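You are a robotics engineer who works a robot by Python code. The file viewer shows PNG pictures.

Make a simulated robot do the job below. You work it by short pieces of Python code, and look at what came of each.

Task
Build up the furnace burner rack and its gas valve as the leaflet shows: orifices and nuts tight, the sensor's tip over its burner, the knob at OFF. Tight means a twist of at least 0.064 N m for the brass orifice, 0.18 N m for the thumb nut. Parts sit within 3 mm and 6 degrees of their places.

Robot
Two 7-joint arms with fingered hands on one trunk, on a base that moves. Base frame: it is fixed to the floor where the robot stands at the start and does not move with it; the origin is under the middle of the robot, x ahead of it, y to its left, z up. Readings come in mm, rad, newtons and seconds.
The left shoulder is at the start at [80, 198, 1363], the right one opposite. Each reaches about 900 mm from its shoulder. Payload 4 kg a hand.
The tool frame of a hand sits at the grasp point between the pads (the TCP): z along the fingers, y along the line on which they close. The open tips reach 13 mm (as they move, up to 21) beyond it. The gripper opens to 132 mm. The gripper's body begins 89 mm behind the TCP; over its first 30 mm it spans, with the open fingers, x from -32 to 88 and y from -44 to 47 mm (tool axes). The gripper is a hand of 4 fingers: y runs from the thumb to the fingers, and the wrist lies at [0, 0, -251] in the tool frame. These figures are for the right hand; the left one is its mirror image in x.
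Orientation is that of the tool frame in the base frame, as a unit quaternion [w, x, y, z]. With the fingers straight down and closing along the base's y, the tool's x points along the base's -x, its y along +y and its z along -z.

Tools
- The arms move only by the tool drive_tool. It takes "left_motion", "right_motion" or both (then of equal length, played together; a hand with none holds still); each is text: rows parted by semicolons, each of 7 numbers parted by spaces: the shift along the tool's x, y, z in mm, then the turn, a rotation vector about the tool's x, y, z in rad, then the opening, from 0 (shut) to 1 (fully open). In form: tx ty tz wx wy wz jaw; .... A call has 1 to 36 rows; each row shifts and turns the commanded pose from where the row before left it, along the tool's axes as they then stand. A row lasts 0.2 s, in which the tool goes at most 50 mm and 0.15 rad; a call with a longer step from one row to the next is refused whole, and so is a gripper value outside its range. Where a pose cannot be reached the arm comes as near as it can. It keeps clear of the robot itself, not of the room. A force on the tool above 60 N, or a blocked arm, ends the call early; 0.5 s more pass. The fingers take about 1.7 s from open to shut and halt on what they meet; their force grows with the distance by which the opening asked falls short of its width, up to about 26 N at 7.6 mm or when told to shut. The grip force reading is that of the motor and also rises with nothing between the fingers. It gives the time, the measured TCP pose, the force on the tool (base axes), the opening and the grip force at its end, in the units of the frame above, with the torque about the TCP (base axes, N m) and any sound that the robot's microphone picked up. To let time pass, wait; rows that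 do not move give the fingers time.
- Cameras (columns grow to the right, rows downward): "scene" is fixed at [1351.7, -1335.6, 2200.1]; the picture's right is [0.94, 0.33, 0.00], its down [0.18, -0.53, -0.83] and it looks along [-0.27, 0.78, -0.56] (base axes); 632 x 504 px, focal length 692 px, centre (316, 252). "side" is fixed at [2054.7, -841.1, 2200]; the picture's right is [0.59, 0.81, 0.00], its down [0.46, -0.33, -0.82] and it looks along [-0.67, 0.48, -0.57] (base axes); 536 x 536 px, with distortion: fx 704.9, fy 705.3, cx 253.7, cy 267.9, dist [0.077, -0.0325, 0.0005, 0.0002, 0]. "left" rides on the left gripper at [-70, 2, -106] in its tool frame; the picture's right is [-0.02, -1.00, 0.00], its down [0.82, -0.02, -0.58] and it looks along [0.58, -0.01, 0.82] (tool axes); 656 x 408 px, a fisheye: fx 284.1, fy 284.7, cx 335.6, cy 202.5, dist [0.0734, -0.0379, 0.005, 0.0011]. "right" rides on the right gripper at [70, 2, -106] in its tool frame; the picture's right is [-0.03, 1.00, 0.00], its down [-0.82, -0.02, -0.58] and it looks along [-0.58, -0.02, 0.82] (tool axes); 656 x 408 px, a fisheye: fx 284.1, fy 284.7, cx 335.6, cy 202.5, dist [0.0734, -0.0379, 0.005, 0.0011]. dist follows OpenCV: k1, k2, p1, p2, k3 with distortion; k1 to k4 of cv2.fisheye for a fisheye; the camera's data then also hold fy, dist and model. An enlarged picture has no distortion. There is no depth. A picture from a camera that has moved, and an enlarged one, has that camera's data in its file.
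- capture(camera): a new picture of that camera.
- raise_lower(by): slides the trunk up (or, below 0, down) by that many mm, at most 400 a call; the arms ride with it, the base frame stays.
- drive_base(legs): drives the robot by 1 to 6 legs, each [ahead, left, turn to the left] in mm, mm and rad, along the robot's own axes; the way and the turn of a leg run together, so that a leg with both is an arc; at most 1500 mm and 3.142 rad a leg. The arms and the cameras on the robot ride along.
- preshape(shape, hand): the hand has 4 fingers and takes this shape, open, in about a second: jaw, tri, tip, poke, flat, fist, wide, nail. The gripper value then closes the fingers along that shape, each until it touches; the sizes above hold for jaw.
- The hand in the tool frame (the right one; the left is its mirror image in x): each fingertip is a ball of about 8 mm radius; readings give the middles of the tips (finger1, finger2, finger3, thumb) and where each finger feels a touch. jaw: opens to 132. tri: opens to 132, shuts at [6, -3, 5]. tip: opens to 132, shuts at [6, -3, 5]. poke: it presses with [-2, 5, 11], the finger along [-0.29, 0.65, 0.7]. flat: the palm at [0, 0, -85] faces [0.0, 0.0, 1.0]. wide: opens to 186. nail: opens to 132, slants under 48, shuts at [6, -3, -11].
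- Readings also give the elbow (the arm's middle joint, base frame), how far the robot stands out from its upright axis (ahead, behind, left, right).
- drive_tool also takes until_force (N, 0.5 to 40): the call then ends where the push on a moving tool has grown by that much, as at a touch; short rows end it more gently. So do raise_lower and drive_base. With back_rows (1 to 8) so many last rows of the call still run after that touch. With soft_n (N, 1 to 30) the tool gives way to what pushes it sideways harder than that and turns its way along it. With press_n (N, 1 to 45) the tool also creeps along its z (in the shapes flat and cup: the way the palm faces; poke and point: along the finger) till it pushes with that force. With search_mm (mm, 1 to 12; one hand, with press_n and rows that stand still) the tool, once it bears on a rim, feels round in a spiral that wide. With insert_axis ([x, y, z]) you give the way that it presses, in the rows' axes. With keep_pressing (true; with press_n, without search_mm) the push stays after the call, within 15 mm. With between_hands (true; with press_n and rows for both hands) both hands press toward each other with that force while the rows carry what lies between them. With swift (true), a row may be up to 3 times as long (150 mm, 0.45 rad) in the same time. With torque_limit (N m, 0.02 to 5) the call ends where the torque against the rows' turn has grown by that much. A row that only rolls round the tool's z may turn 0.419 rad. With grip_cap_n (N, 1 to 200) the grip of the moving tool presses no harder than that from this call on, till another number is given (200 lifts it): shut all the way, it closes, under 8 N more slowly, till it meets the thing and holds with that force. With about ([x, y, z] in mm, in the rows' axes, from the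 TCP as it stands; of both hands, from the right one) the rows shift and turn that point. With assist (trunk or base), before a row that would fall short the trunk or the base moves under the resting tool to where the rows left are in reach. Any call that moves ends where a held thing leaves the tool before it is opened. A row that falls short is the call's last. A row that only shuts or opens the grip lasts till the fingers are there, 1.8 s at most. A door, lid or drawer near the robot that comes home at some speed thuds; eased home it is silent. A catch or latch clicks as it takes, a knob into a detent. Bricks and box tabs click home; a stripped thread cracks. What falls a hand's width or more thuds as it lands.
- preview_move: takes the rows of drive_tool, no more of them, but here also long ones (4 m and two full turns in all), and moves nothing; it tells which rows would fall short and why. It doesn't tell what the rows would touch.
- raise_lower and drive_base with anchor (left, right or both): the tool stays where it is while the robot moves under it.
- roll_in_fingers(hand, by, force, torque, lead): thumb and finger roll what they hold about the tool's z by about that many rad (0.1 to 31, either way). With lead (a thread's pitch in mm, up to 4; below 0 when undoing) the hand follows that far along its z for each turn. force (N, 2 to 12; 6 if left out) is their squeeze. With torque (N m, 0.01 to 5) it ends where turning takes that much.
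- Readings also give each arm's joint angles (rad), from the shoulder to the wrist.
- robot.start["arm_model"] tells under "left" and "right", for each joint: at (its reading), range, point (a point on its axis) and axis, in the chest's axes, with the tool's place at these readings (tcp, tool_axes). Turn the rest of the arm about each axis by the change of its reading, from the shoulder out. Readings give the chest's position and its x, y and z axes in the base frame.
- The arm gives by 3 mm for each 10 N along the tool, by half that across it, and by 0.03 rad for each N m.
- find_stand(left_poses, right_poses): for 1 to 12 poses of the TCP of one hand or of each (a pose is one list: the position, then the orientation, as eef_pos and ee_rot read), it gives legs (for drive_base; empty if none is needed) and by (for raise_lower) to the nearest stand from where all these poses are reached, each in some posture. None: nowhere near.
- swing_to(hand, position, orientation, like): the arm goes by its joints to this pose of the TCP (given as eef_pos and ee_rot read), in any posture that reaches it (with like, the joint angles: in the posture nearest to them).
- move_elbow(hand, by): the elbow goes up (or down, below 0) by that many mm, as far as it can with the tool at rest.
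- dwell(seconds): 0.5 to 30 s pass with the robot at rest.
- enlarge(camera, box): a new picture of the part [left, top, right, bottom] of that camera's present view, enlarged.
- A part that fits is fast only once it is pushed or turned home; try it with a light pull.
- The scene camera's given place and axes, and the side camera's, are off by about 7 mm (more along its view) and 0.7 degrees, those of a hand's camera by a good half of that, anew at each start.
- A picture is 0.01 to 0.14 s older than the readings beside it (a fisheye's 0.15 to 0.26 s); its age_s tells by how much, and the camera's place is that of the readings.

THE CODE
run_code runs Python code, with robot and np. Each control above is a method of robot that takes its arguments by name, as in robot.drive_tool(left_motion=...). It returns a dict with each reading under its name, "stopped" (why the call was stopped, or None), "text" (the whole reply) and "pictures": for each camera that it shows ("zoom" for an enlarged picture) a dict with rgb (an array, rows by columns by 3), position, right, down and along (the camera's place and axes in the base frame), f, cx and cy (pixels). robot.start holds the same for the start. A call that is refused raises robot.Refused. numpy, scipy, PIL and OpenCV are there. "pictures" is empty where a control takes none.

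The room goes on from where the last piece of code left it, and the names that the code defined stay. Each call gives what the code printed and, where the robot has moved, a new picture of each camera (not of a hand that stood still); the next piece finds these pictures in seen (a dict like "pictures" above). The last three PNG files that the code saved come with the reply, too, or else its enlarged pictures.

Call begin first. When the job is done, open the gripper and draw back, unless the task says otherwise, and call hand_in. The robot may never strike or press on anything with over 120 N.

Request:
begin()

```text
The code runs in /workdir/runs/start0.
time_s: 0.0
left_eef_pos: [402.7, 220.8, 999.4]
left_ee_rot: [0.0, 0.0, 1.0, 0.001]
left_force: [0.7, 0.6, 0.1]
left_ft_torque: [0.03, -0.01, -0.04]
left_grip_width: 131.9
left_gripper_force: 0.1
left_shape: jaw
left_fingertips: [[-18.3, 74.2, 4.6], [18.4, 73.3, 5.2], [18.3, -74.4, 4.9], [-17.3, -74.8, 5.6]]
left_joint angles: [0.073, -0.813, 1.66, 1.133, 1.07, -2.608, 2.567]
left_elbow: [109.1, 200.5, 1164.3]
right_eef_pos: [366.7, -129.5, 1024.1]
right_ee_rot: [0.001, 0.0, 1.0, 0.002]
right_force: [-0.2, 0.2, -0.5]
right_ft_torque: [-0.02, 0.0, -0.03]
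right_grip_width: 131.6
right_gripper_force: 0.1
right_shape: jaw
right_fingertips: [[17.9, 74.6, 4.8], [-18.1, 74.0, 5.1], [-17.7, -73.7, 4.8], [18.4, -73.7, 5.5]]
right_joint angles: [-0.237, -0.915, 1.66, 1.319, 1.847, 2.861, 0.513]
right_elbow: [84.2, -198.0, 1161.6]
trunk travel left (down, up): [-773.0, 67.0]
robot x, y, heading: [0.7, -0.1, 0.002]
stands out: [497.0, 275.0, 305.0, 294.0]
chest position: [1.5, 0.8, 1363.2]
chest axes: [[1.0, 0.0, -0.001], [0.0, 1.0, -0.0001], [0.001, 0.0001, 1.0]]
at 0 s; pictures: scene, right, left, side
```

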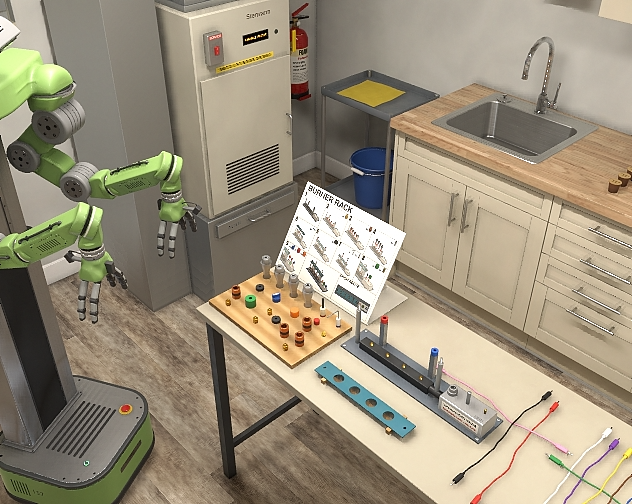

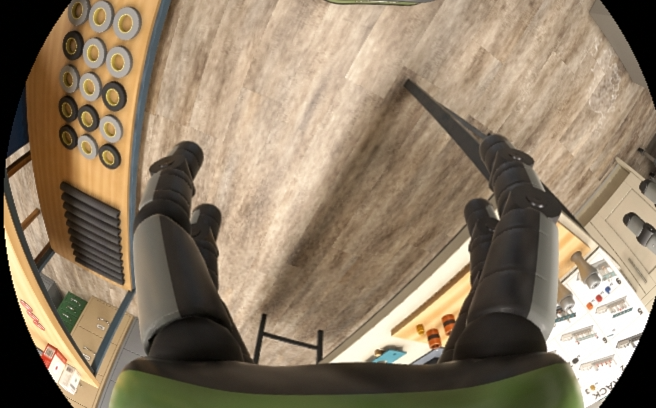

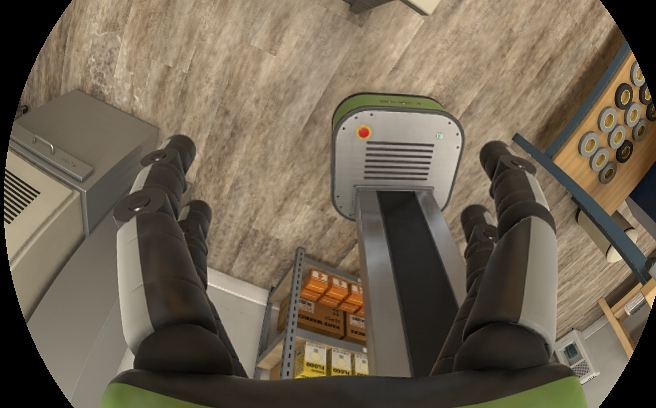

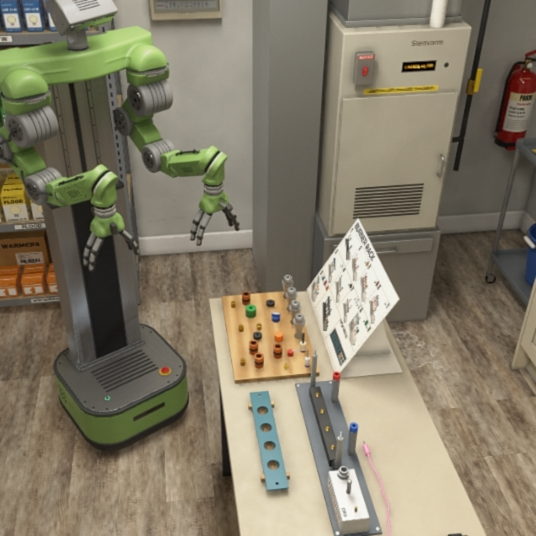

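```python
import time
from PIL import Image
def sv(p,name,scale=1):
    im=Image.fromarray(p['rgb'] if isinstance(p,dict) else p)
    if scale!=1: im=im.resize((int(im.width*scale),int(im.height*scale)),Image.LANCZOS)
    im.save(name)
r=robot.enlarge(camera='scene',box=[270,175,410,325]); z=r['pictures']['zoom']; print({k:v for k,v in z.items() if k!='rgb'}, z['rgb'].shape); sv(z,'a.png')
r=robot.enlarge(camera='scene',box=[200,245,360,375]); z=r['pictures']['zoom']; sv(z,'b.png')
r=robot.enlarge(camera='scene',box=[305,300,515,460]); z=r['pictures']['zoom']; sv(z,'c.png')
print(robot.start.keys())
print(robot.start['arm_model'])
```

```text
{'position': array([ 1351.7, -1335.6,  2200.1]), 'right': array([0.945 , 0.3269, 0.    ]), 'down': array([ 0.1831, -0.5291, -0.8286]), 'along': array([-0.2709,  0.783 , -0.5599]), 'f': 2326.3, 'cx': 235.4, 'cy': 258.7, 'age_s': 0.1} (504, 632, 3)
dict_keys(['stopped', 'text', 'time_s', 'left_eef_pos', 'left_ee_rot', 'left_force', 'left_ft_torque', 'left_grip_width', 'left_gripper_force', 'left_shape', 'left_fingertips', 'left_joint angles', 'left_elbow', 'right_eef_pos', 'right_ee_rot', 'right_force', 'right_ft_torque', 'right_grip_width', 'right_gripper_force', 'right_shape', 'right_fingertips', 'right_joint angles', 'right_elbow', 'trunk travel left (down, up)', 'robot x, y, heading', 'stands out', 'chest position', 'chest axes', 'pictures', 'arm_model'])
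{'left': {'at': [0.07365, -0.81367, 1.65998, 1.13237, 1.06936, -2.6077, 2.56651], 'range': [[-1.8675, 1.8675], [-1.15192, 2.16421], [-0.45379, 1.65806], [0.03491, 2.56563], [-2.86234, 2.86234], [-2.86234, 2.86234], [-3.00197, 3.00197]], 'point': [[78.5, 197.3, 100.3], [78.6, 197.3, 0.2], [-43.0, 188.4, -115.2], [106.3, 199.4, -199.4], [209.9, 207.1, -193.6], [399.8, 221.1, -111.2], [400.0, 221.2, -181.2]], 'axis': [[-0.001, -0.0001, 1.0], [0.0736, -0.9973, -0.0001], [0.0736, -0.9973, -0.0001], [0.0736, -0.9973, -0.0001], [-0.9151, -0.0675, -0.3975], [-0.7281, -0.4712, 0.4979], [-0.0023, -0.0012, 1.0]], 'slides': [False, False, False, False, False, False, False], 'tcp': [400.4, 221.4, -362.5], 'tool_axes': [[-1.0, 0.0006, -0.0023], [0.0006, 1.0, 0.0012], [0.0023, 0.0012, -1.0]]}, 'right': {'at': [-0.23719, -0.91508, 1.65998, 1.32017, 1.84708, 2.86007, 0.51348], 'range': [[-1.8675, 1.8675], [-1.15192, 2.16421], [-0.45379, 1.65806], [0.03491, 2.56563], [-2.86234, 2.86234], [-2.86234, 2.86234], [-3.00197, 3.00197]], 'point': [[78.5, -197.7, 100.2], [78.6, -197.7, 0.2], [-50.7, -229.0, -102.3], [85.8, -196.0, -201.2], [186.0, -171.8, -186.5], [363.4, -128.9, -87.9], [363.8, -128.8, -157.9]], 'axis': [[0.001, 0.0001, -1.0], [0.235, -0.972, 0.0001], [0.235, -0.972, 0.0001], [0.235, -0.972, 0.0001], [0.8552, 0.2068, 0.4753], [0.7571, 0.426, -0.4953], [0.0057, 0.0013, -1.0]], 'slides': [False, False, False, False, False, False, False], 'tcp': [364.8, -128.5, -339.3], 'tool_axes': [[-1.0, 0.0001, -0.0057], [0.0001, 1.0, 0.0013], [0.0057, 0.0013, -1.0]]}}
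at 0 s; pictures: a.png, b.png, c.png
```

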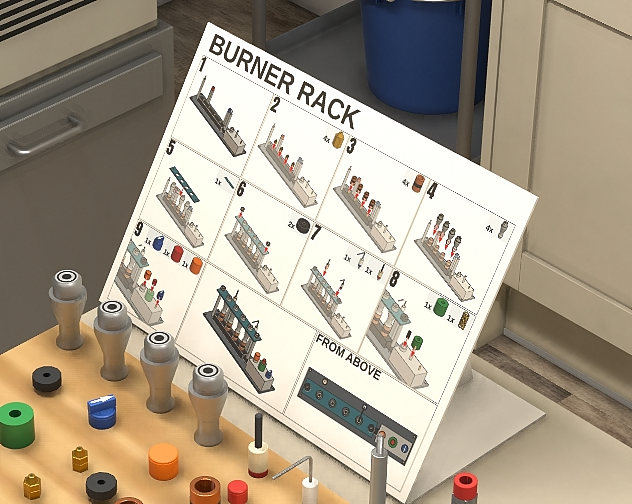

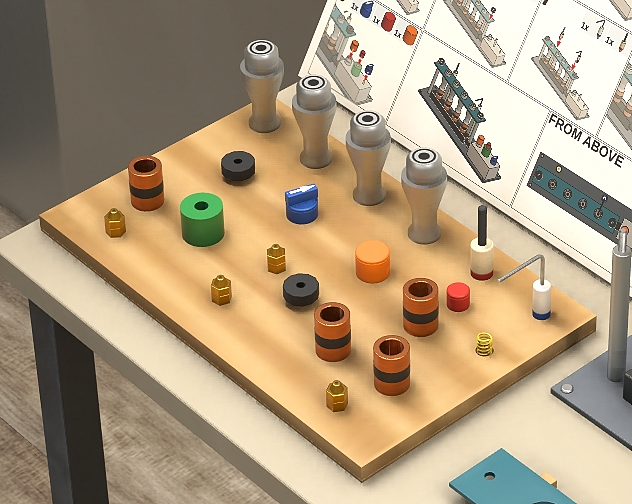

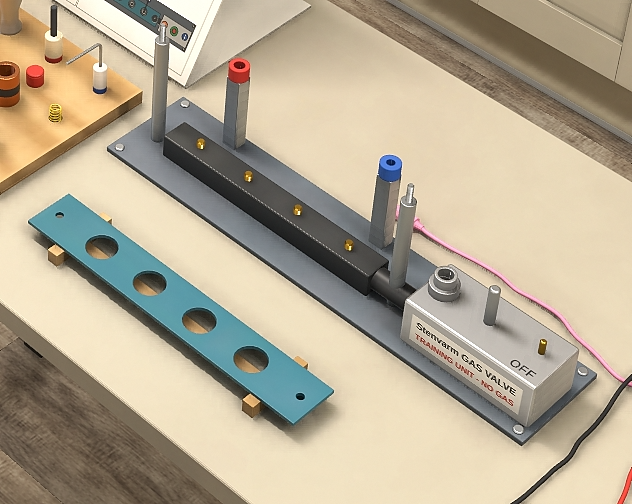

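```python
r=robot.enlarge(camera='scene',box=[290,180,360,240]); z=r['pictures']['zoom']; sv(z,'a.png',1.5)
r=robot.enlarge(camera='scene',box=[335,205,410,285]); z=r['pictures']['zoom']; sv(z,'b.png',1.5)
r=robot.enlarge(camera='scene',box=[275,220,380,325]); z=r['pictures']['zoom']; sv(z,'c.png',1.5)
print(robot.start['text'])
```

```text
time_s: 0.0
left_eef_pos: [402.7, 220.8, 999.4]
left_ee_rot: [0.0, 0.0, 1.0, 0.001]
left_force: [0.7, 0.6, 0.1]
left_ft_torque: [0.03, -0.01, -0.04]
left_grip_width: 131.9
left_gripper_force: 0.1
left_shape: jaw
left_fingertips: [[-18.3, 74.2, 4.6], [18.4, 73.3, 5.2], [18.3, -74.4, 4.9], [-17.3, -74.8, 5.6]]
left_joint angles: [0.073, -0.813, 1.66, 1.133, 1.07, -2.608, 2.567]
left_elbow: [109.1, 200.5, 1164.3]
right_eef_pos: [366.7, -129.5, 1024.1]
right_ee_rot: [0.001, 0.0, 1.0, 0.002]
right_force: [-0.2, 0.2, -0.5]
right_ft_torque: [-0.02, 0.0, -0.03]
right_grip_width: 131.6
right_gripper_force: 0.1
right_shape: jaw
right_fingertips: [[17.9, 74.6, 4.8], [-18.1, 74.0, 5.1], [-17.7, -73.7, 4.8], [18.4, -73.7, 5.5]]
right_joint angles: [-0.237, -0.915, 1.66, 1.319, 1.847, 2.861, 0.513]
right_elbow: [84.2, -198.0, 1161.6]
trunk travel left (down, up): [-773.0, 67.0]
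robot x, y, heading: [0.7, -0.1, 0.002]
stands out: [497.0, 275.0, 305.0, 294.0]
chest position: [1.5, 0.8, 1363.2]
chest axes: [[1.0, 0.0, -0.001], [0.0, 1.0, -0.0001], [0.001, 0.0001, 1.0]]
at 0 s; pictures: a.png, b.png, c.png
```

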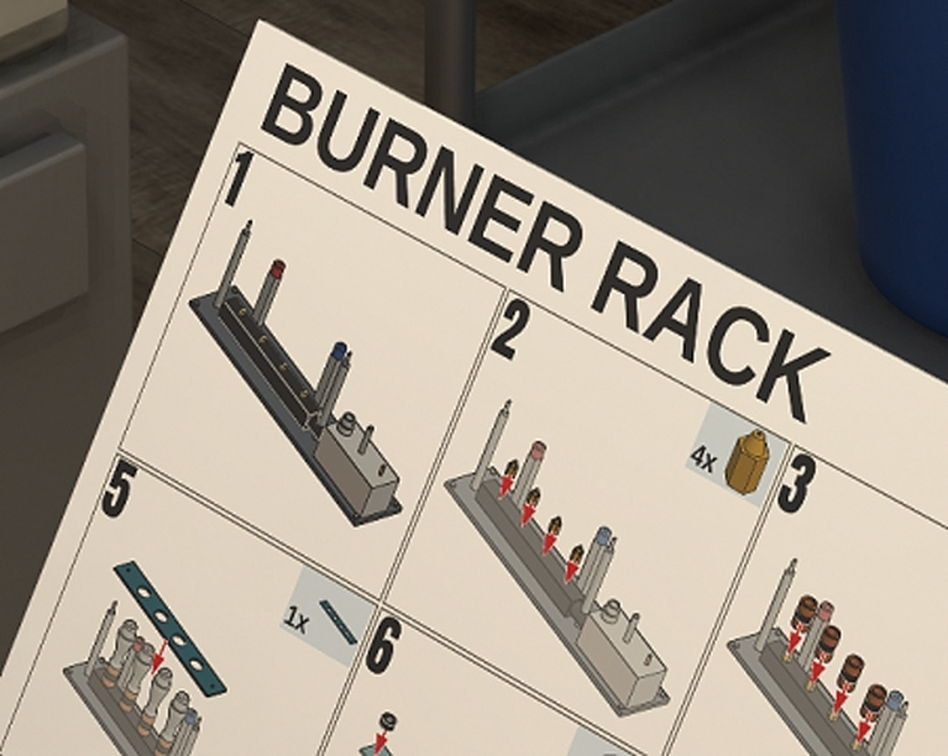

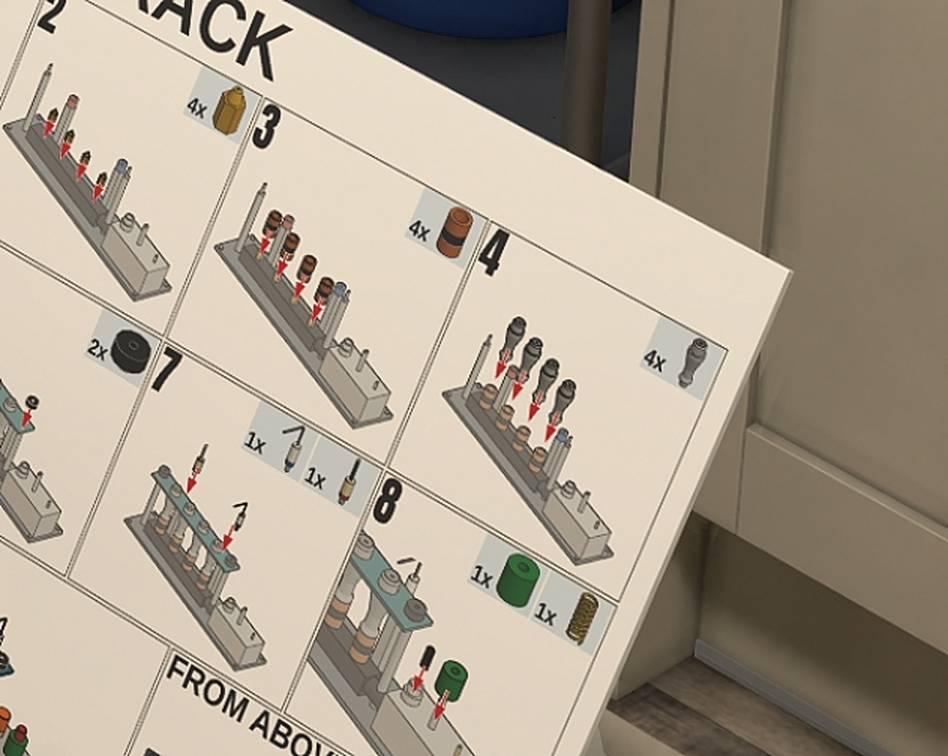

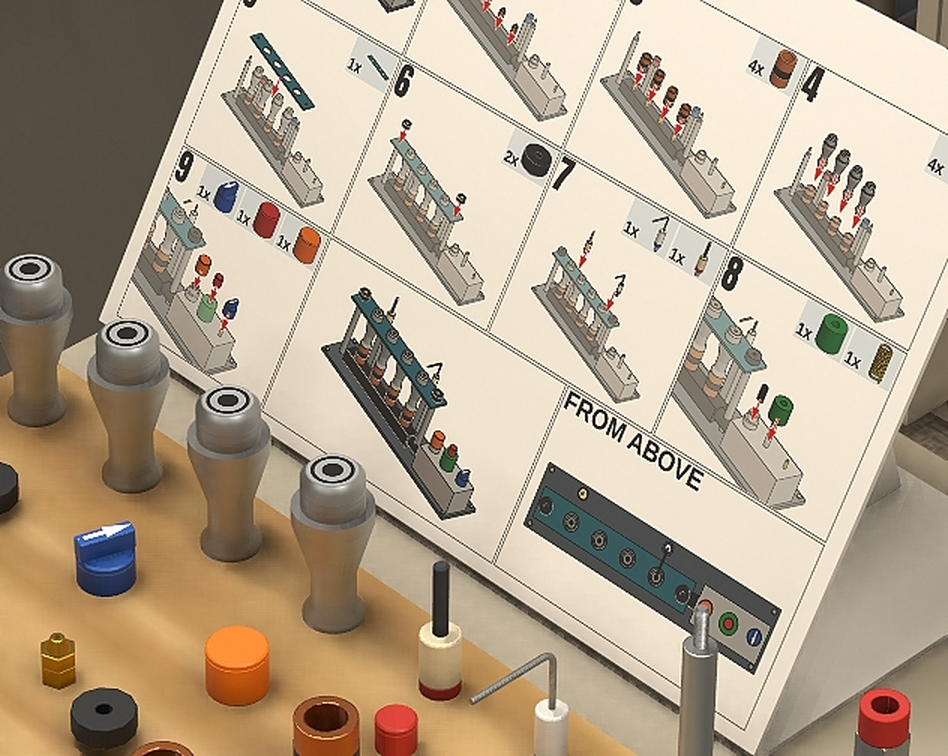

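```python
def zoom(cam,box,name=None,scale=1):
    r=robot.enlarge(camera=cam,box=[float(b) for b in box]); z=r['pictures']['zoom']
    if name: sv(z,name,scale)
    return z
z=zoom('scene',[278,240,323,280],'a.png',1.5)
z=zoom('scene',[330,272,380,316],'b.png',1.5)
z=zoom('scene',[335,235,400,295],'c.png',1.5)
```

```text
at 0 s; pictures: a.png, b.png, c.png
```

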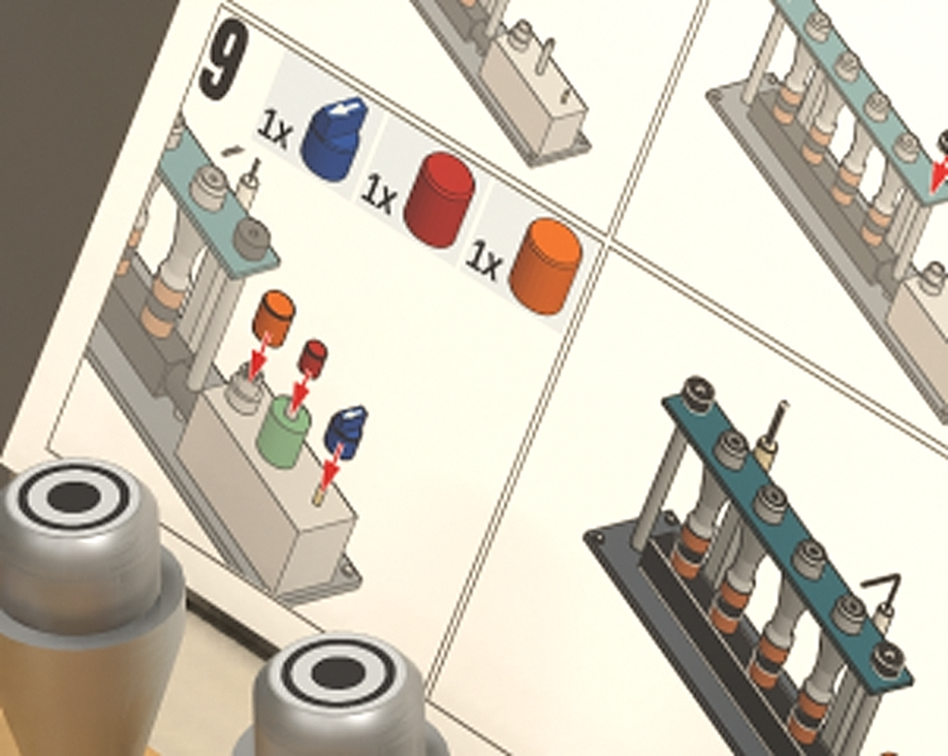

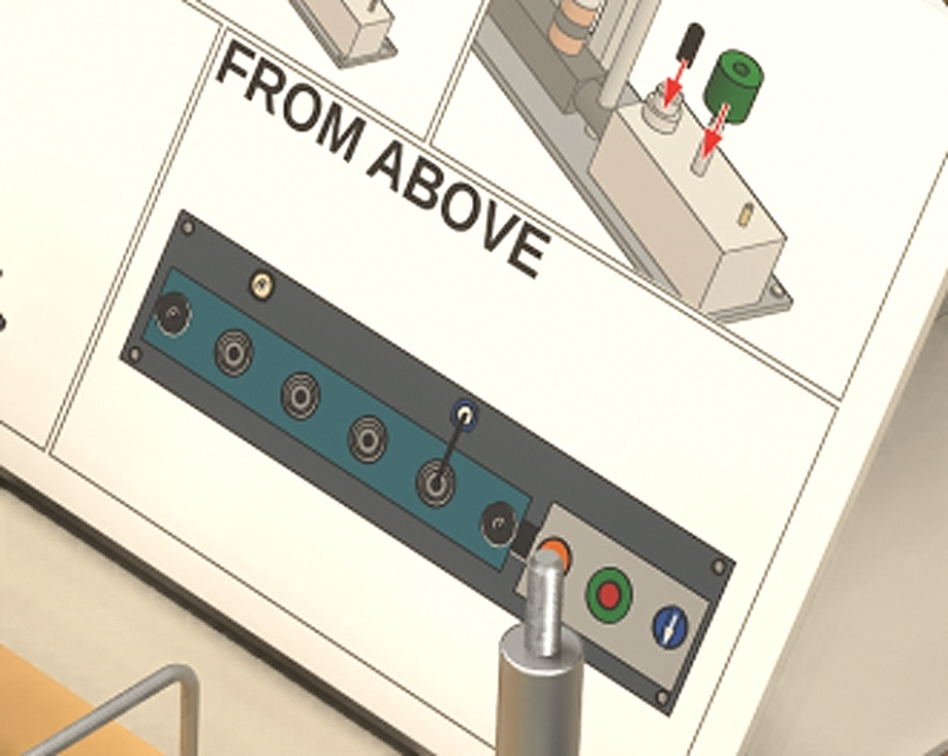

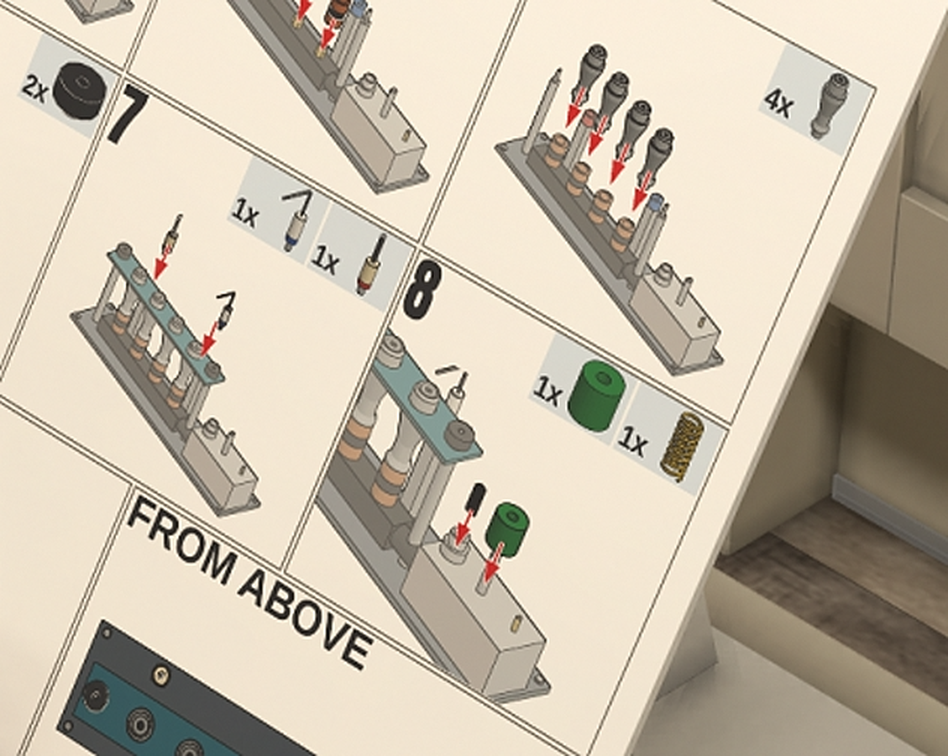

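```python
z=zoom('side',[215,268,330,388],'a.png',1.6)
z=zoom('side',[235,345,400,536],'b.png',1.6)
z=zoom('side',[300,215,410,380],'c.png',1.6)
```

```text
at 0 s; pictures: a.png, b.png, c.png
```

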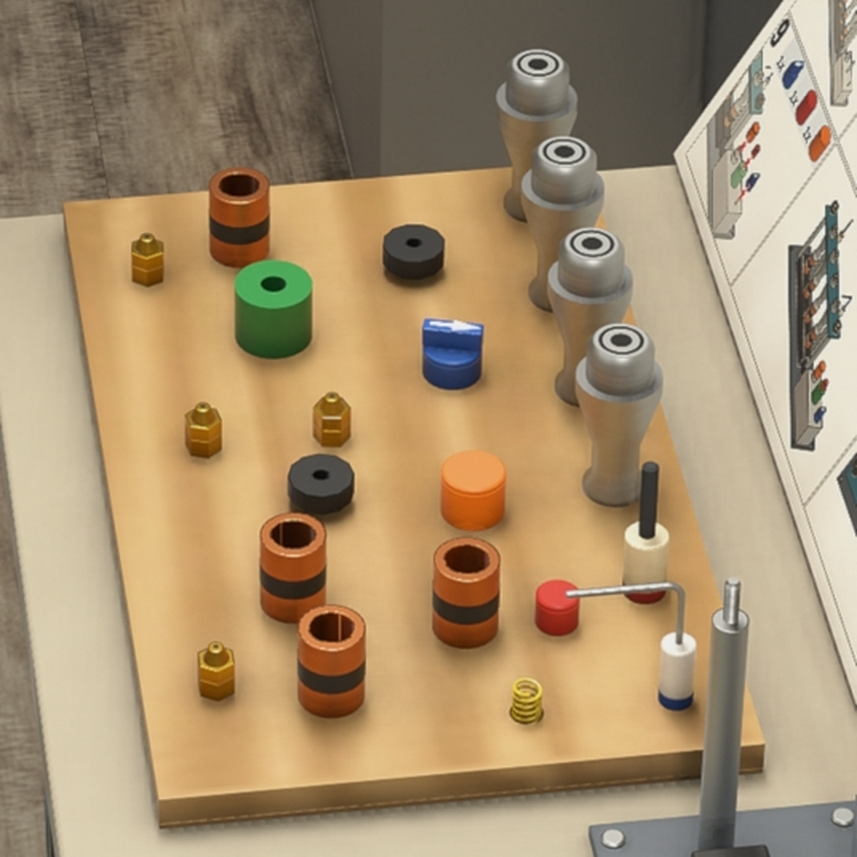

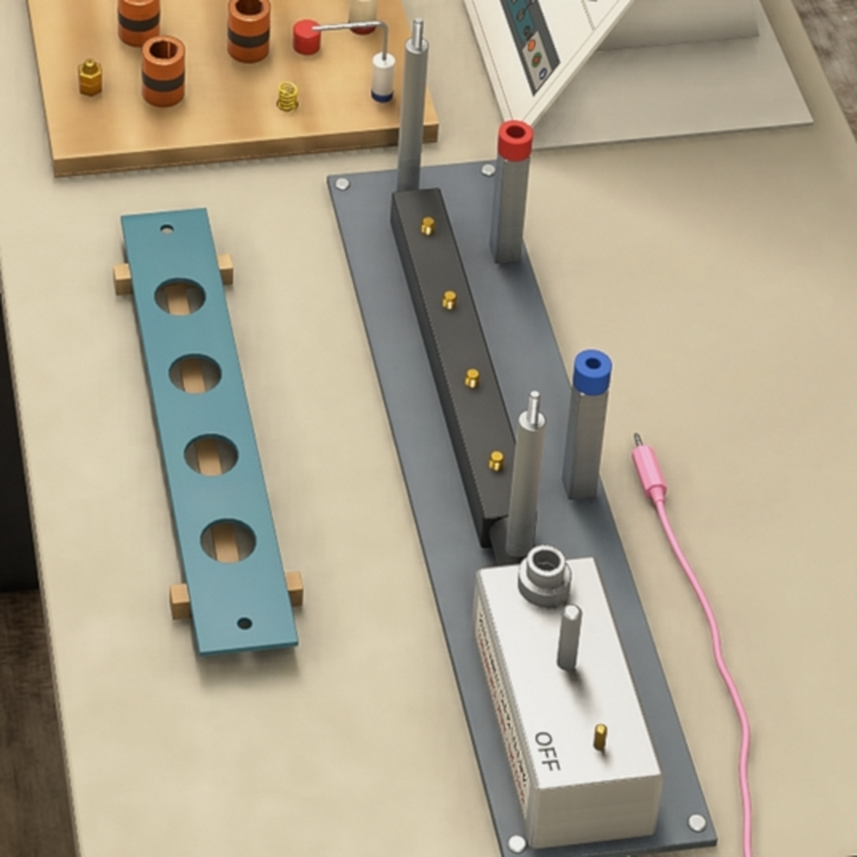

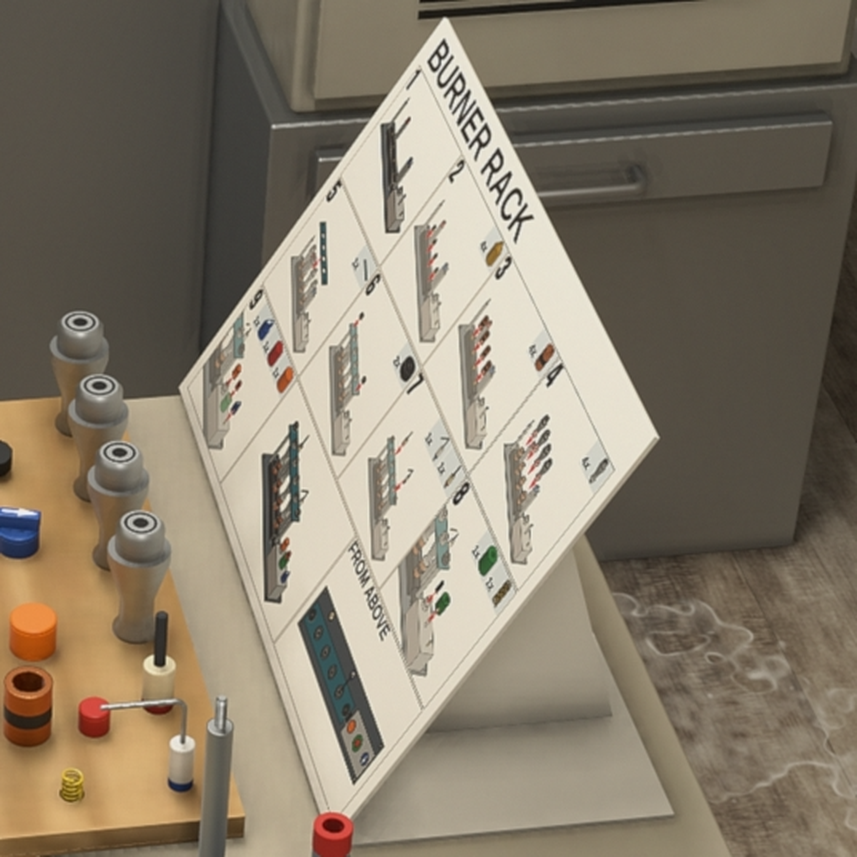

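```python
import cv2
from scipy.spatial.transform import Rotation as Rot
np.set_printoptions(precision=2,suppress=True,linewidth=160)
def camR(p): return np.array([p['right'],p['down'],p['along']],float).T
def ray(p,u,v):
    fx=p['f']; fy=p.get('fy',fx)
    if 'dist' in p and p['dist'] is not None:
        K=np.array([[fx,0,p['cx']],[0,fy,p['cy']],[0,0,1.]])
        pt=np.array([[[u,v]]],float)
        if len(p['dist'])==4: x,y=cv2.fisheye.undistortPoints(pt,K,np.array(p['dist'],float))[0,0]
        else: x,y=cv2.undistortPoints(pt,K,np.array(p['dist'],float))[0,0]
    else: x,y=(u-p['cx'])/fx,(v-p['cy'])/fy
    d=camR(p)@np.array([x,y,1.]); return np.array(p['position'],float),d/np.linalg.norm(d)
def proj(p,P):
    P=np.atleast_2d(np.array(P,float)); c=(P-np.array(p['position']))@np.linalg.inv(camR(p)).T
    fx=p['f']; fy=p.get('fy',fx)
    if 'dist' in p and p['dist'] is not None:
        K=np.array([[fx,0,p['cx']],[0,fy,p['cy']],[0,0,1.]])
        if len(p['dist'])==4: o=cv2.fisheye.projectPoints(c[None],np.zeros(3),np.zeros(3),K,np.array(p['dist'],float))[0][0]
        else: o=cv2.projectPoints(c,np.zeros(3),np.zeros(3),K,np.array(p['dist'],float))[0][:,0]
    else: o=np.c_[c[:,0]/c[:,2]*fx+p['cx'],c[:,1]/c[:,2]*fy+p['cy']]
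    return o[0] if len(o)==1 else o
def tri(rays):
    A=np.zeros((3,3));b=np.zeros(3)
    for o,d in rays:
        M=np.eye(3)-np.outer(d,d);A+=M;b+=M@o
    P=np.linalg.solve(A,b)
    return P,np.array([np.linalg.norm(np.cross(P-o,d)) for o,d in rays])
def onz(p,u,v,z):
    o,d=ray(p,u,v); return o+d*(z-o[2])/d[2]
sB=zoom('scene',[200,245,360,375]); sR=zoom('scene',[305,300,515,460])
dB=zoom('side',[215,268,330,388]); dR=zoom('side',[235,345,400,536])
def T(p,a,q,b,s1=1,s2=1.6): return tri([ray(p,a[0]/s1,a[1]/s1),ray(q,b[0]/s2,b[1]/s2)])
pts={'bur1':((261,47),(538,64)),'bur2':((313,82),(563,151)),'bur3':((367,118),(591,243)),'bur4':((423,156),(620,340)),
'slA':((145,164),(239,185)),'slB':((333,311),(293,533)),'slC':((391,345),(331,625)),'slD':((420,287),(466,557)),
'green':((202,205),(273,284)),'nutA':((238,160),(413,243)),'nutB':((301,285),(321,475)),'orange':((372,251),(473,472)),'red':((458,291),(557,594)),
'oA':((114,210),(147,237)),'oB':((220,277),(203,407)),'oC':((276,245),(332,396)),'oD':((336,382),(215,647)),'ign':((483,207),(650,466)),'spring':((484,337),(527,686)),
'bc_front_right':((362,469),(159,799)),'bc_back_right':((596,318),(763,744)),'bc_front_left':((40,217),(64,202))}
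P0={}
for k,(a,b) in pts.items():
    P,e=T(sB,a,dB,b); P0[k]=P; print(k,P,e)
pts={'st1':((201,141),(428,222)),'st2':((248,173),(450,295)),'st3':((297,207),(472,373)),'st4':((349,242),(497,456)),'postL':((163,24),(418,21)),'postR':((411,185),(535,395)),'redS':((238,65),(515,132)),'blueS':((390,162),(593,363)),'reg':((445,272),(545,558)),'stem':((494,288),(572,610)),'shaft':((543,340),(601,728)),'plL':((59,215),(167,229)),'plR':((300,396),(244,623)),'boltFR':((518,429),(517,844)),'boltFL':((119,147),(342,184))}
for k,(a,b) in pts.items():
    P,e=T(sR,a,dR,b); P0[k]=P; print(k,P,e)
```

```text
bur1 [599.83 355.56 902.52] [26.55 26.55]
bur2 [659.9  322.28 903.18] [26.09 26.09]
bur3 [719.47 290.39 902.91] [25.82 25.82]
bur4 [779.02 258.24 902.41] [25.38 25.38]
slA [549.8  225.2  860.67] [26.1 26.1]
slB [762.43 101.37 863.32] [24.88 24.88]
slC [816.77  80.83 862.27] [24.36 24.36]
slD [814.95 150.5  862.41] [25.06 25.06]
green [610.66 200.29 852.96] [25.44 25.44]
nutA [607.95 279.97 839.69] [26.51 26.51]
nutB [716.08 149.55 838.91] [24.69 24.69]
orange [757.1  199.1  845.03] [25.49 25.49]
red [834.35 183.31 838.64] [24.54 24.54]
oA [541.71 180.15 845.35] [25.26 25.26]
oB [655.61 130.97 845.07] [24.74 24.74]
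oC [683.2  179.42 846.87] [25.29 25.29]
oD [785.99  45.48 846.57] [24.18 24.18]
ign [840.76 224.59 891.9 ] [25.21 25.21]
spring [870.6  139.27 837.85] [24.33 24.33]
bc_front_right [827.2  -10.96 824.02] [22.61 22.61]
bc_back_right [940.74 204.92 823.46] [24.49 24.49]
bc_front_left [472.71 180.66 821.52] [24.13 24.13]
st1 [1022.33  126.68  848.22] [24.59 24.59]
st2 [1075.82   98.24  848.17] [24.27 24.27]
st3 [1129.8    68.44  848.53] [23.91 23.91]
st4 [1184.64   39.14  849.07] [23.64 23.64]
postL [972.32 153.64 957.48] [24.51 24.51]
postR [1234.46   12.22  957.88] [22.87 22.87]
redS [1043.45  171.3   912.75] [24.74 24.74]
blueS [1206.98   82.74  914.58] [23.82 23.82]
reg [1275.98  -11.34  889.24] [23.6 23.6]
stem [1319.15  -33.77  906.86] [22.89 22.89]
shaft [1366.66  -55.18  882.07] [23.24 23.24]
plL [918.05   9.86 825.54] [23.7 23.7]
plR [1180.74 -132.71  828.83] [22.53 22.53]
boltFR [1360.68  -99.12  818.43] [22.99 22.99]
boltFL [940.6  128.27 815.07] [24.88 24.88]
at 0 s; pictures: 015_zoom.png, 016_zoom.png, 017_zoom.png
```

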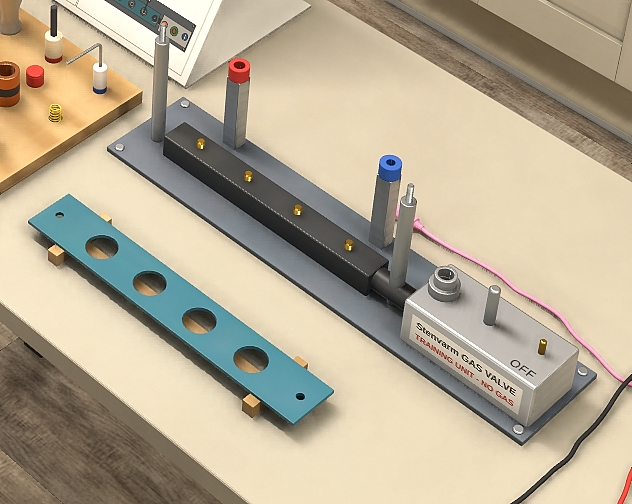

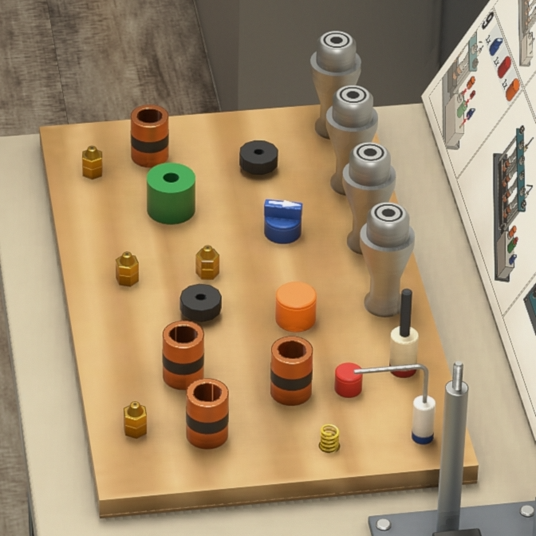

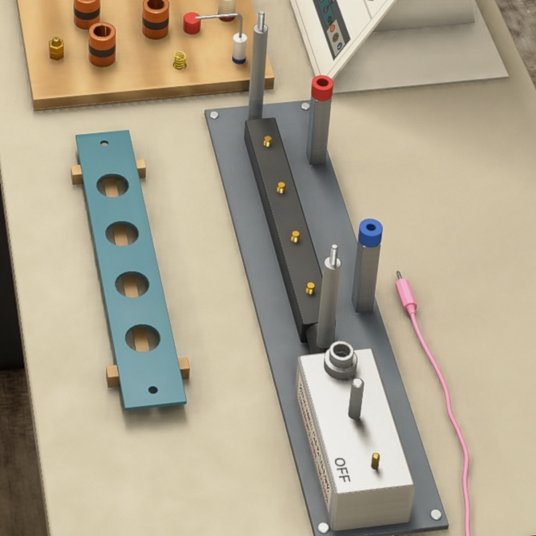

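```python
S=robot.start['pictures']
for k in S: print(k,{a:b for a,b in S[k].items() if a!='rgb'})
# other bench corner/edge
L=S['left'];Rr=S['right']
for z in (750,850,950):
    print(z,'L corner',onz(L,515,137,z),'L edge',onz(L,630,272,z),onz(L,620,60,z),'R edge',onz(Rr,165,10,z),onz(Rr,140,150,z),onz(Rr,135,290,z))
print('leg foot',onz(Rr,407,80,0),onz(S['scene'],229,475,0))
print('far legs',onz(Rr,263,316,0),onz(Rr,321,332,0))
for uv in [(197,308),(440,503),(385,283),(631,428)]: print(onz(S['scene'],*uv,810))
for uv in [(210,298),(240,535),(385,300),(490,535)]: print(onz(S['side'],*uv,810))
sv(Rr,'a.png',2);sv(L,'b.png',2)
```

```text
scene {'position': array([ 1351.7, -1335.6,  2200.1]), 'right': array([0.94, 0.33, 0.  ]), 'down': array([ 0.18, -0.53, -0.83]), 'along': array([-0.27,  0.78, -0.56]), 'f': 692.4, 'cx': 316.0, 'cy': 252.0, 'age_s': 0.1}
right {'position': array([ 295.5, -127.3, 1129.8]), 'right': array([0.03, 1.  , 0.  ]), 'down': array([ 0.81, -0.02,  0.58]), 'along': array([ 0.58, -0.01, -0.81]), 'f': 284.1, 'cx': 335.6, 'cy': 202.5, 'fy': 284.7, 'dist': array([ 0.07, -0.04,  0.01,  0.  ]), 'model': 'fisheye', 'age_s': 0.172}
left {'position': array([ 471.3,  224.4, 1108. ]), 'right': array([ 0.02, -1.  , -0.  ]), 'down': array([-0.82, -0.02,  0.58]), 'along': array([-0.58, -0.01, -0.82]), 'f': 284.1, 'cx': 335.6, 'cy': 202.5, 'fy': 284.7, 'dist': array([ 0.07, -0.04,  0.01,  0.  ]), 'model': 'fisheye', 'age_s': 0.206}
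side {'position': array([2054.7, -841.1, 2200. ]), 'right': array([0.59, 0.81, 0.  ]), 'down': array([ 0.46, -0.33, -0.82]), 'along': array([-0.67,  0.48, -0.57]), 'f': 704.9, 'cx': 253.7, 'cy': 267.9, 'fy': 705.3, 'dist': array([ 0.08, -0.03,  0.  ,  0.  ,  0.  ]), 'model': 'radial', 'age_s': 0.072}
750 L corner [343.47 -45.54 750.  ] L edge [ -32.54 -734.91  750.  ] [ 507.66 -229.78  750.  ] R edge [ 248.8  -351.24  750.  ] [ 451.24 -455.75  750.  ] [ 840.3  -679.37  750.  ]
850 L corner [379.18  29.86 850.  ] L edge [ 108.2  -466.95  850.  ] [ 497.51 -102.91  850.  ] R edge [ 261.09 -292.28  850.  ] [ 410.23 -369.27  850.  ] [ 696.86 -534.01  850.  ]
950 L corner [414.89 105.26 950.  ] L edge [ 248.94 -198.98  950.  ] [487.35  23.95 950.  ] R edge [ 273.39 -233.31  950.  ] [ 369.23 -282.79  950.  ] [ 553.41 -388.65  950.  ]
leg foot [517.74 149.89   0.  ] [471.76 185.26   0.  ]
far legs [2126.07 -714.9     0.  ] [2353.3  -294.28    0.  ]
[423.72 181.13 810.  ]
[1294.68 -285.7   810.  ]
[959.28 508.3  810.  ]
[1722.55  102.68  810.  ]
[476.53 127.8  810.  ]
[1251.16 -295.54  810.  ]
[819.95 583.2  810.  ]
[1573.25  156.21  810.  ]
at 0 s; pictures: a.png, b.png
```

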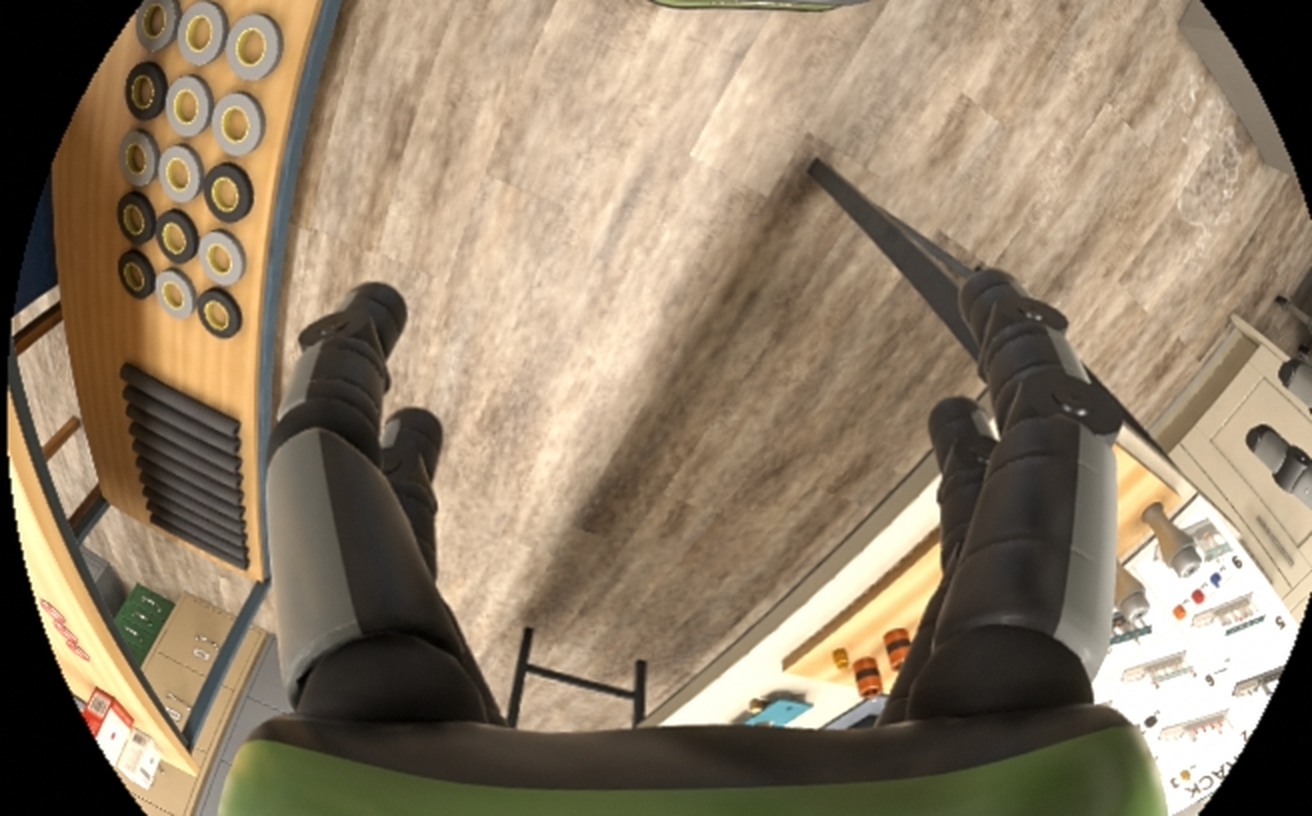

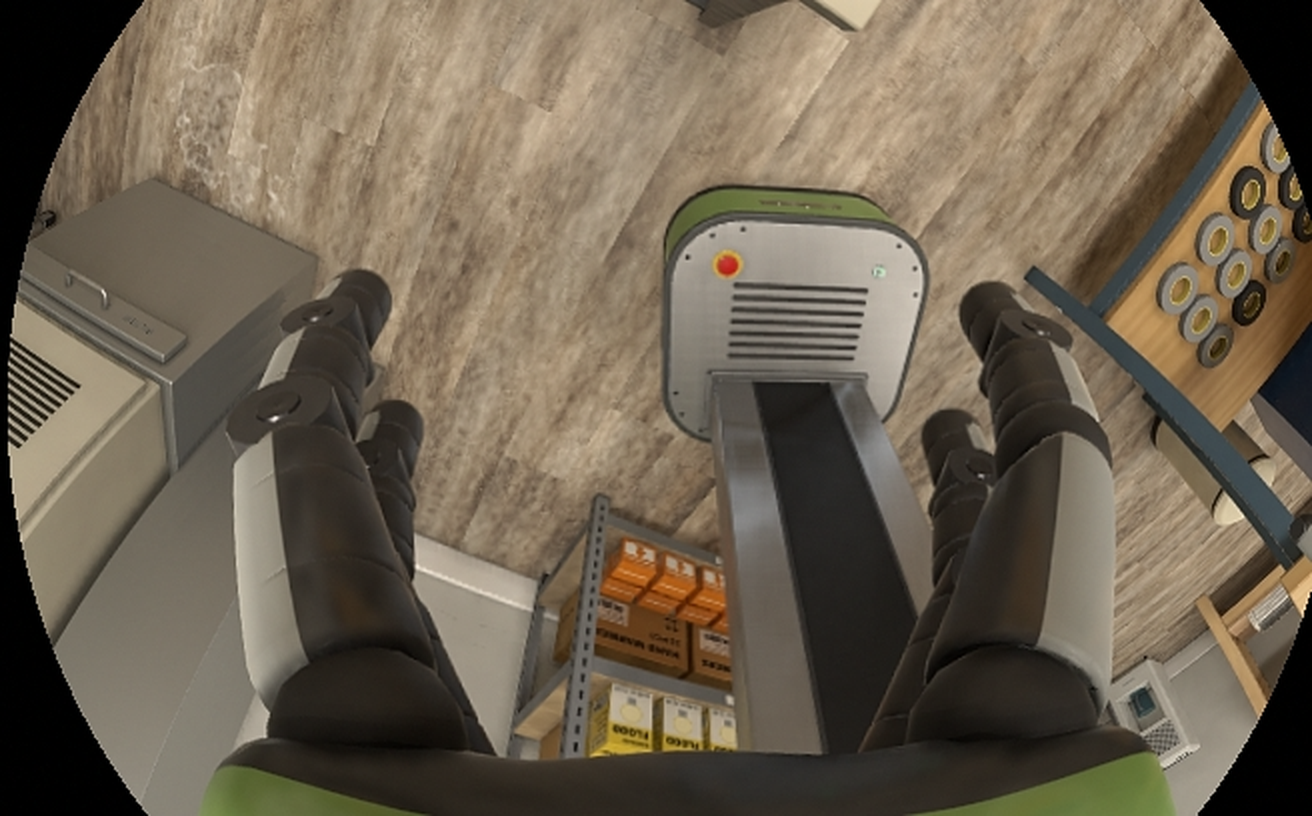

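```python
np.set_printoptions(precision=1,suppress=True,linewidth=160)
print('foot',onz(L,515,135,0))
for z in (100,150,200,250):
    print(z,'L',onz(L,545,155,z),onz(L,625,48,z),'R',onz(Rr,168,0,z),onz(Rr,143,130,z),onz(Rr,133,290,z))
for z in (800,900,1000):
    print(z,'top L',onz(L,648,282,z),'R',onz(Rr,97,378,z),onz(Rr,8,195,z))
print('shelf foot',onz(L,300,248,0),'furnace',onz(L,158,128,0),onz(L,80,90,0))
print('base',[onz(L,u/2,v/2,z) for u,v,z in [(670,260,300),(928,280,300),(800,215,300)]])
```

```text
foot [  85.4 -607.7    0. ]
100 L [  44.6 -737.3  100. ] [  639.5 -1074.1   100. ] R [ 134.7 -716.6  100. ] [ 626.2 -964.1  100. ] [ 1776.1 -1646.3   100. ]
150 L [  65.8 -689.6  150. ] [  631.1 -1009.7   150. ] R [ 142.5 -687.9  150. ] [ 610.2 -923.5  150. ] [ 1704.2 -1572.6   150. ]
200 L [  86.9 -641.9  200. ] [ 622.8 -945.3  200. ] R [ 150.3 -659.3  200. ] [ 594.1 -882.9  200. ] [ 1632.3 -1498.8   200. ]
250 L [ 108.1 -594.2  250. ] [ 614.4 -880.8  250. ] R [ 158.1 -630.7  250. ] [ 578.1 -842.2  250. ] [ 1560.4 -1425.1   250. ]
800 top L [ -44.2 -825.2  800. ] R [ 1828.6 -1649.5   800. ] [ 488.6 -909.   800. ]
900 top L [ 123.1 -484.4  900. ] R [ 1363.7 -1187.9   900. ] [ 430. -672.  900.]
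1000 top L [ 290.5 -143.7 1000. ] R [ 898.9 -726.4 1000. ] [ 371.5 -435.  1000. ]
shelf foot [-621.6  393.4    0. ] furnace [  79.1 1019.7    0. ] [ 321.2 1457.4    0. ]
base [array([164.6, 219.5, 300. ]), array([ 154. , -194.2,  300. ]), array([242.9,  31.4, 300. ])]
at 0 s; pictures: none, as the robot has not moved
```

```python
ST=dict(robot.start)
LOG=[]
def upd(r):
    for k,v in r.items():
        if k not in('pictures',): ST[k]=v
    return r
def q2R(q): q=np.array(q,float); return Rot.from_quat([q[1],q[2],q[3],q[0]]).as_matrix()
def R2q(R): q=Rot.from_matrix(R).as_quat(); return [float(q[3]),float(q[0]),float(q[1]),float(q[2])]
def pose(h,r=None):
    r=r or ST
    return np.array(r[h+'_eef_pos'],float),q2R(r[h+'_ee_rot'])
def Rz(a): return Rot.from_rotvec([0,0,a]).as_matrix()
def Rdown(yaw): return Rz(yaw)@np.diag([-1.,1,-1])
JAW={'left':1.0,'right':1.0}
def mkrows(p0,R0,p1,R1,jaw,step=40,astep=0.14,n=None,jaw0=None):
    rv=Rot.from_matrix(R0.T@R1).as_rotvec()
    if n is None: n=int(max(1,np.ceil(np.linalg.norm(p1-p0)/step),np.ceil(np.linalg.norm(rv)/astep)))
    rows=[];R=R0.copy()
    for i in range(n):
        t=R.T@((p1-p0)/n); j=jaw if jaw0 is None else jaw0+(jaw-jaw0)*(i+1)/n
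        rows.append(list(t)+list(rv/n)+[j]); R=R@Rot.from_rotvec(rv/n).as_matrix()
    return rows
def txt(rows): return '; '.join(' '.join('%.5f'%x for x in r) for r in rows)
def drv(h,rows,**kw):
    r=upd(robot.drive_tool(**{h+'_motion':txt(rows)},**kw)); JAW[h]=rows[-1][6]
    if r['stopped']: print('  STOP:',r['stopped'])
    return r
for h in('left','right'):
    p,R=pose(h); r=drv(h,mkrows(p,R,np.r_[p[:2],1100],R,1.0))
print(r['text']); print(type(r['left_eef_pos']),repr(r['left_eef_pos'].tolist() if hasattr(r['left_eef_pos'],'tolist') else r['left_eef_pos']),list(r['left_ee_rot']), r['pictures'].keys())
print(r['pictures']['right']['right'].tolist(), r['pictures']['right']['dist'].tolist())
```

```text
time_s: 1.7
left_eef_pos: [402.7, 221.5, 1025.2]
left_ee_rot: [0.0, 0.0, 1.0, 0.001]
left_force: [0.0, 0.7, 0.0]
left_ft_torque: [0.0, -0.02, 0.02]
left_grip_width: 131.9
left_gripper_force: 0.2
left_shape: jaw
left_fingertips: [[-18.3, 74.2, 4.6], [18.4, 73.3, 5.2], [18.3, -74.4, 4.9], [-17.3, -74.8, 5.6]]
left_joint angles: [0.075, -0.784, 1.681, 1.161, 1.274, -2.838, 2.77]
left_elbow: [113.7, 201.6, 1168.0]
right_eef_pos: [367.0, -127.9, 1024.6]
right_ee_rot: [0.0, 0.0, 1.0, 0.002]
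right_force: [0.3, 0.1, -0.4]
right_ft_torque: [-0.02, -0.02, 0.02]
right_grip_width: 131.6
right_gripper_force: 0.1
right_shape: jaw
right_fingertips: [[17.9, 74.6, 4.8], [-18.1, 74.0, 5.1], [-17.7, -73.7, 4.8], [18.4, -73.7, 5.5]]
right_joint angles: [-0.236, -0.918, 1.669, 1.314, 1.845, 2.862, 0.51]
right_elbow: [85.8, -198.6, 1164.1]
right hand out of reach, approached as far as the arm can: row 1 (row 1: joint 3, 6 at its end (1 is at the shoulder); short by 37.0 mm and 0.0 rad)
right joints allow a turn about the tool's z of: [2.443, -3.491]
trunk travel left (down, up): [-773.0, 67.0]
robot x, y, heading: [0.7, -0.1, 0.002]
stands out: [497.0, 275.0, 305.0, 294.0]
chest position: [1.5, 0.8, 1363.2]
chest axes: [[1.0, 0.0, -0.0011], [0.0, 1.0, -0.0002], [0.0011, 0.0002, 1.0]]
<class 'list'> [402.7, 221.5, 1025.2] [0.0, 0.0, 1.0, 0.001] dict_keys([])
Traceback (most recent call last):
  File "code8", line 31, in <module>
    print(r['pictures']['right']['right'].tolist(), r['pictures']['right']['dist'].tolist())
          ~~~~~~~~~~~~~^^^^^^^^^
KeyError: 'right'
at 2 s; pictures: scene, left, side
```

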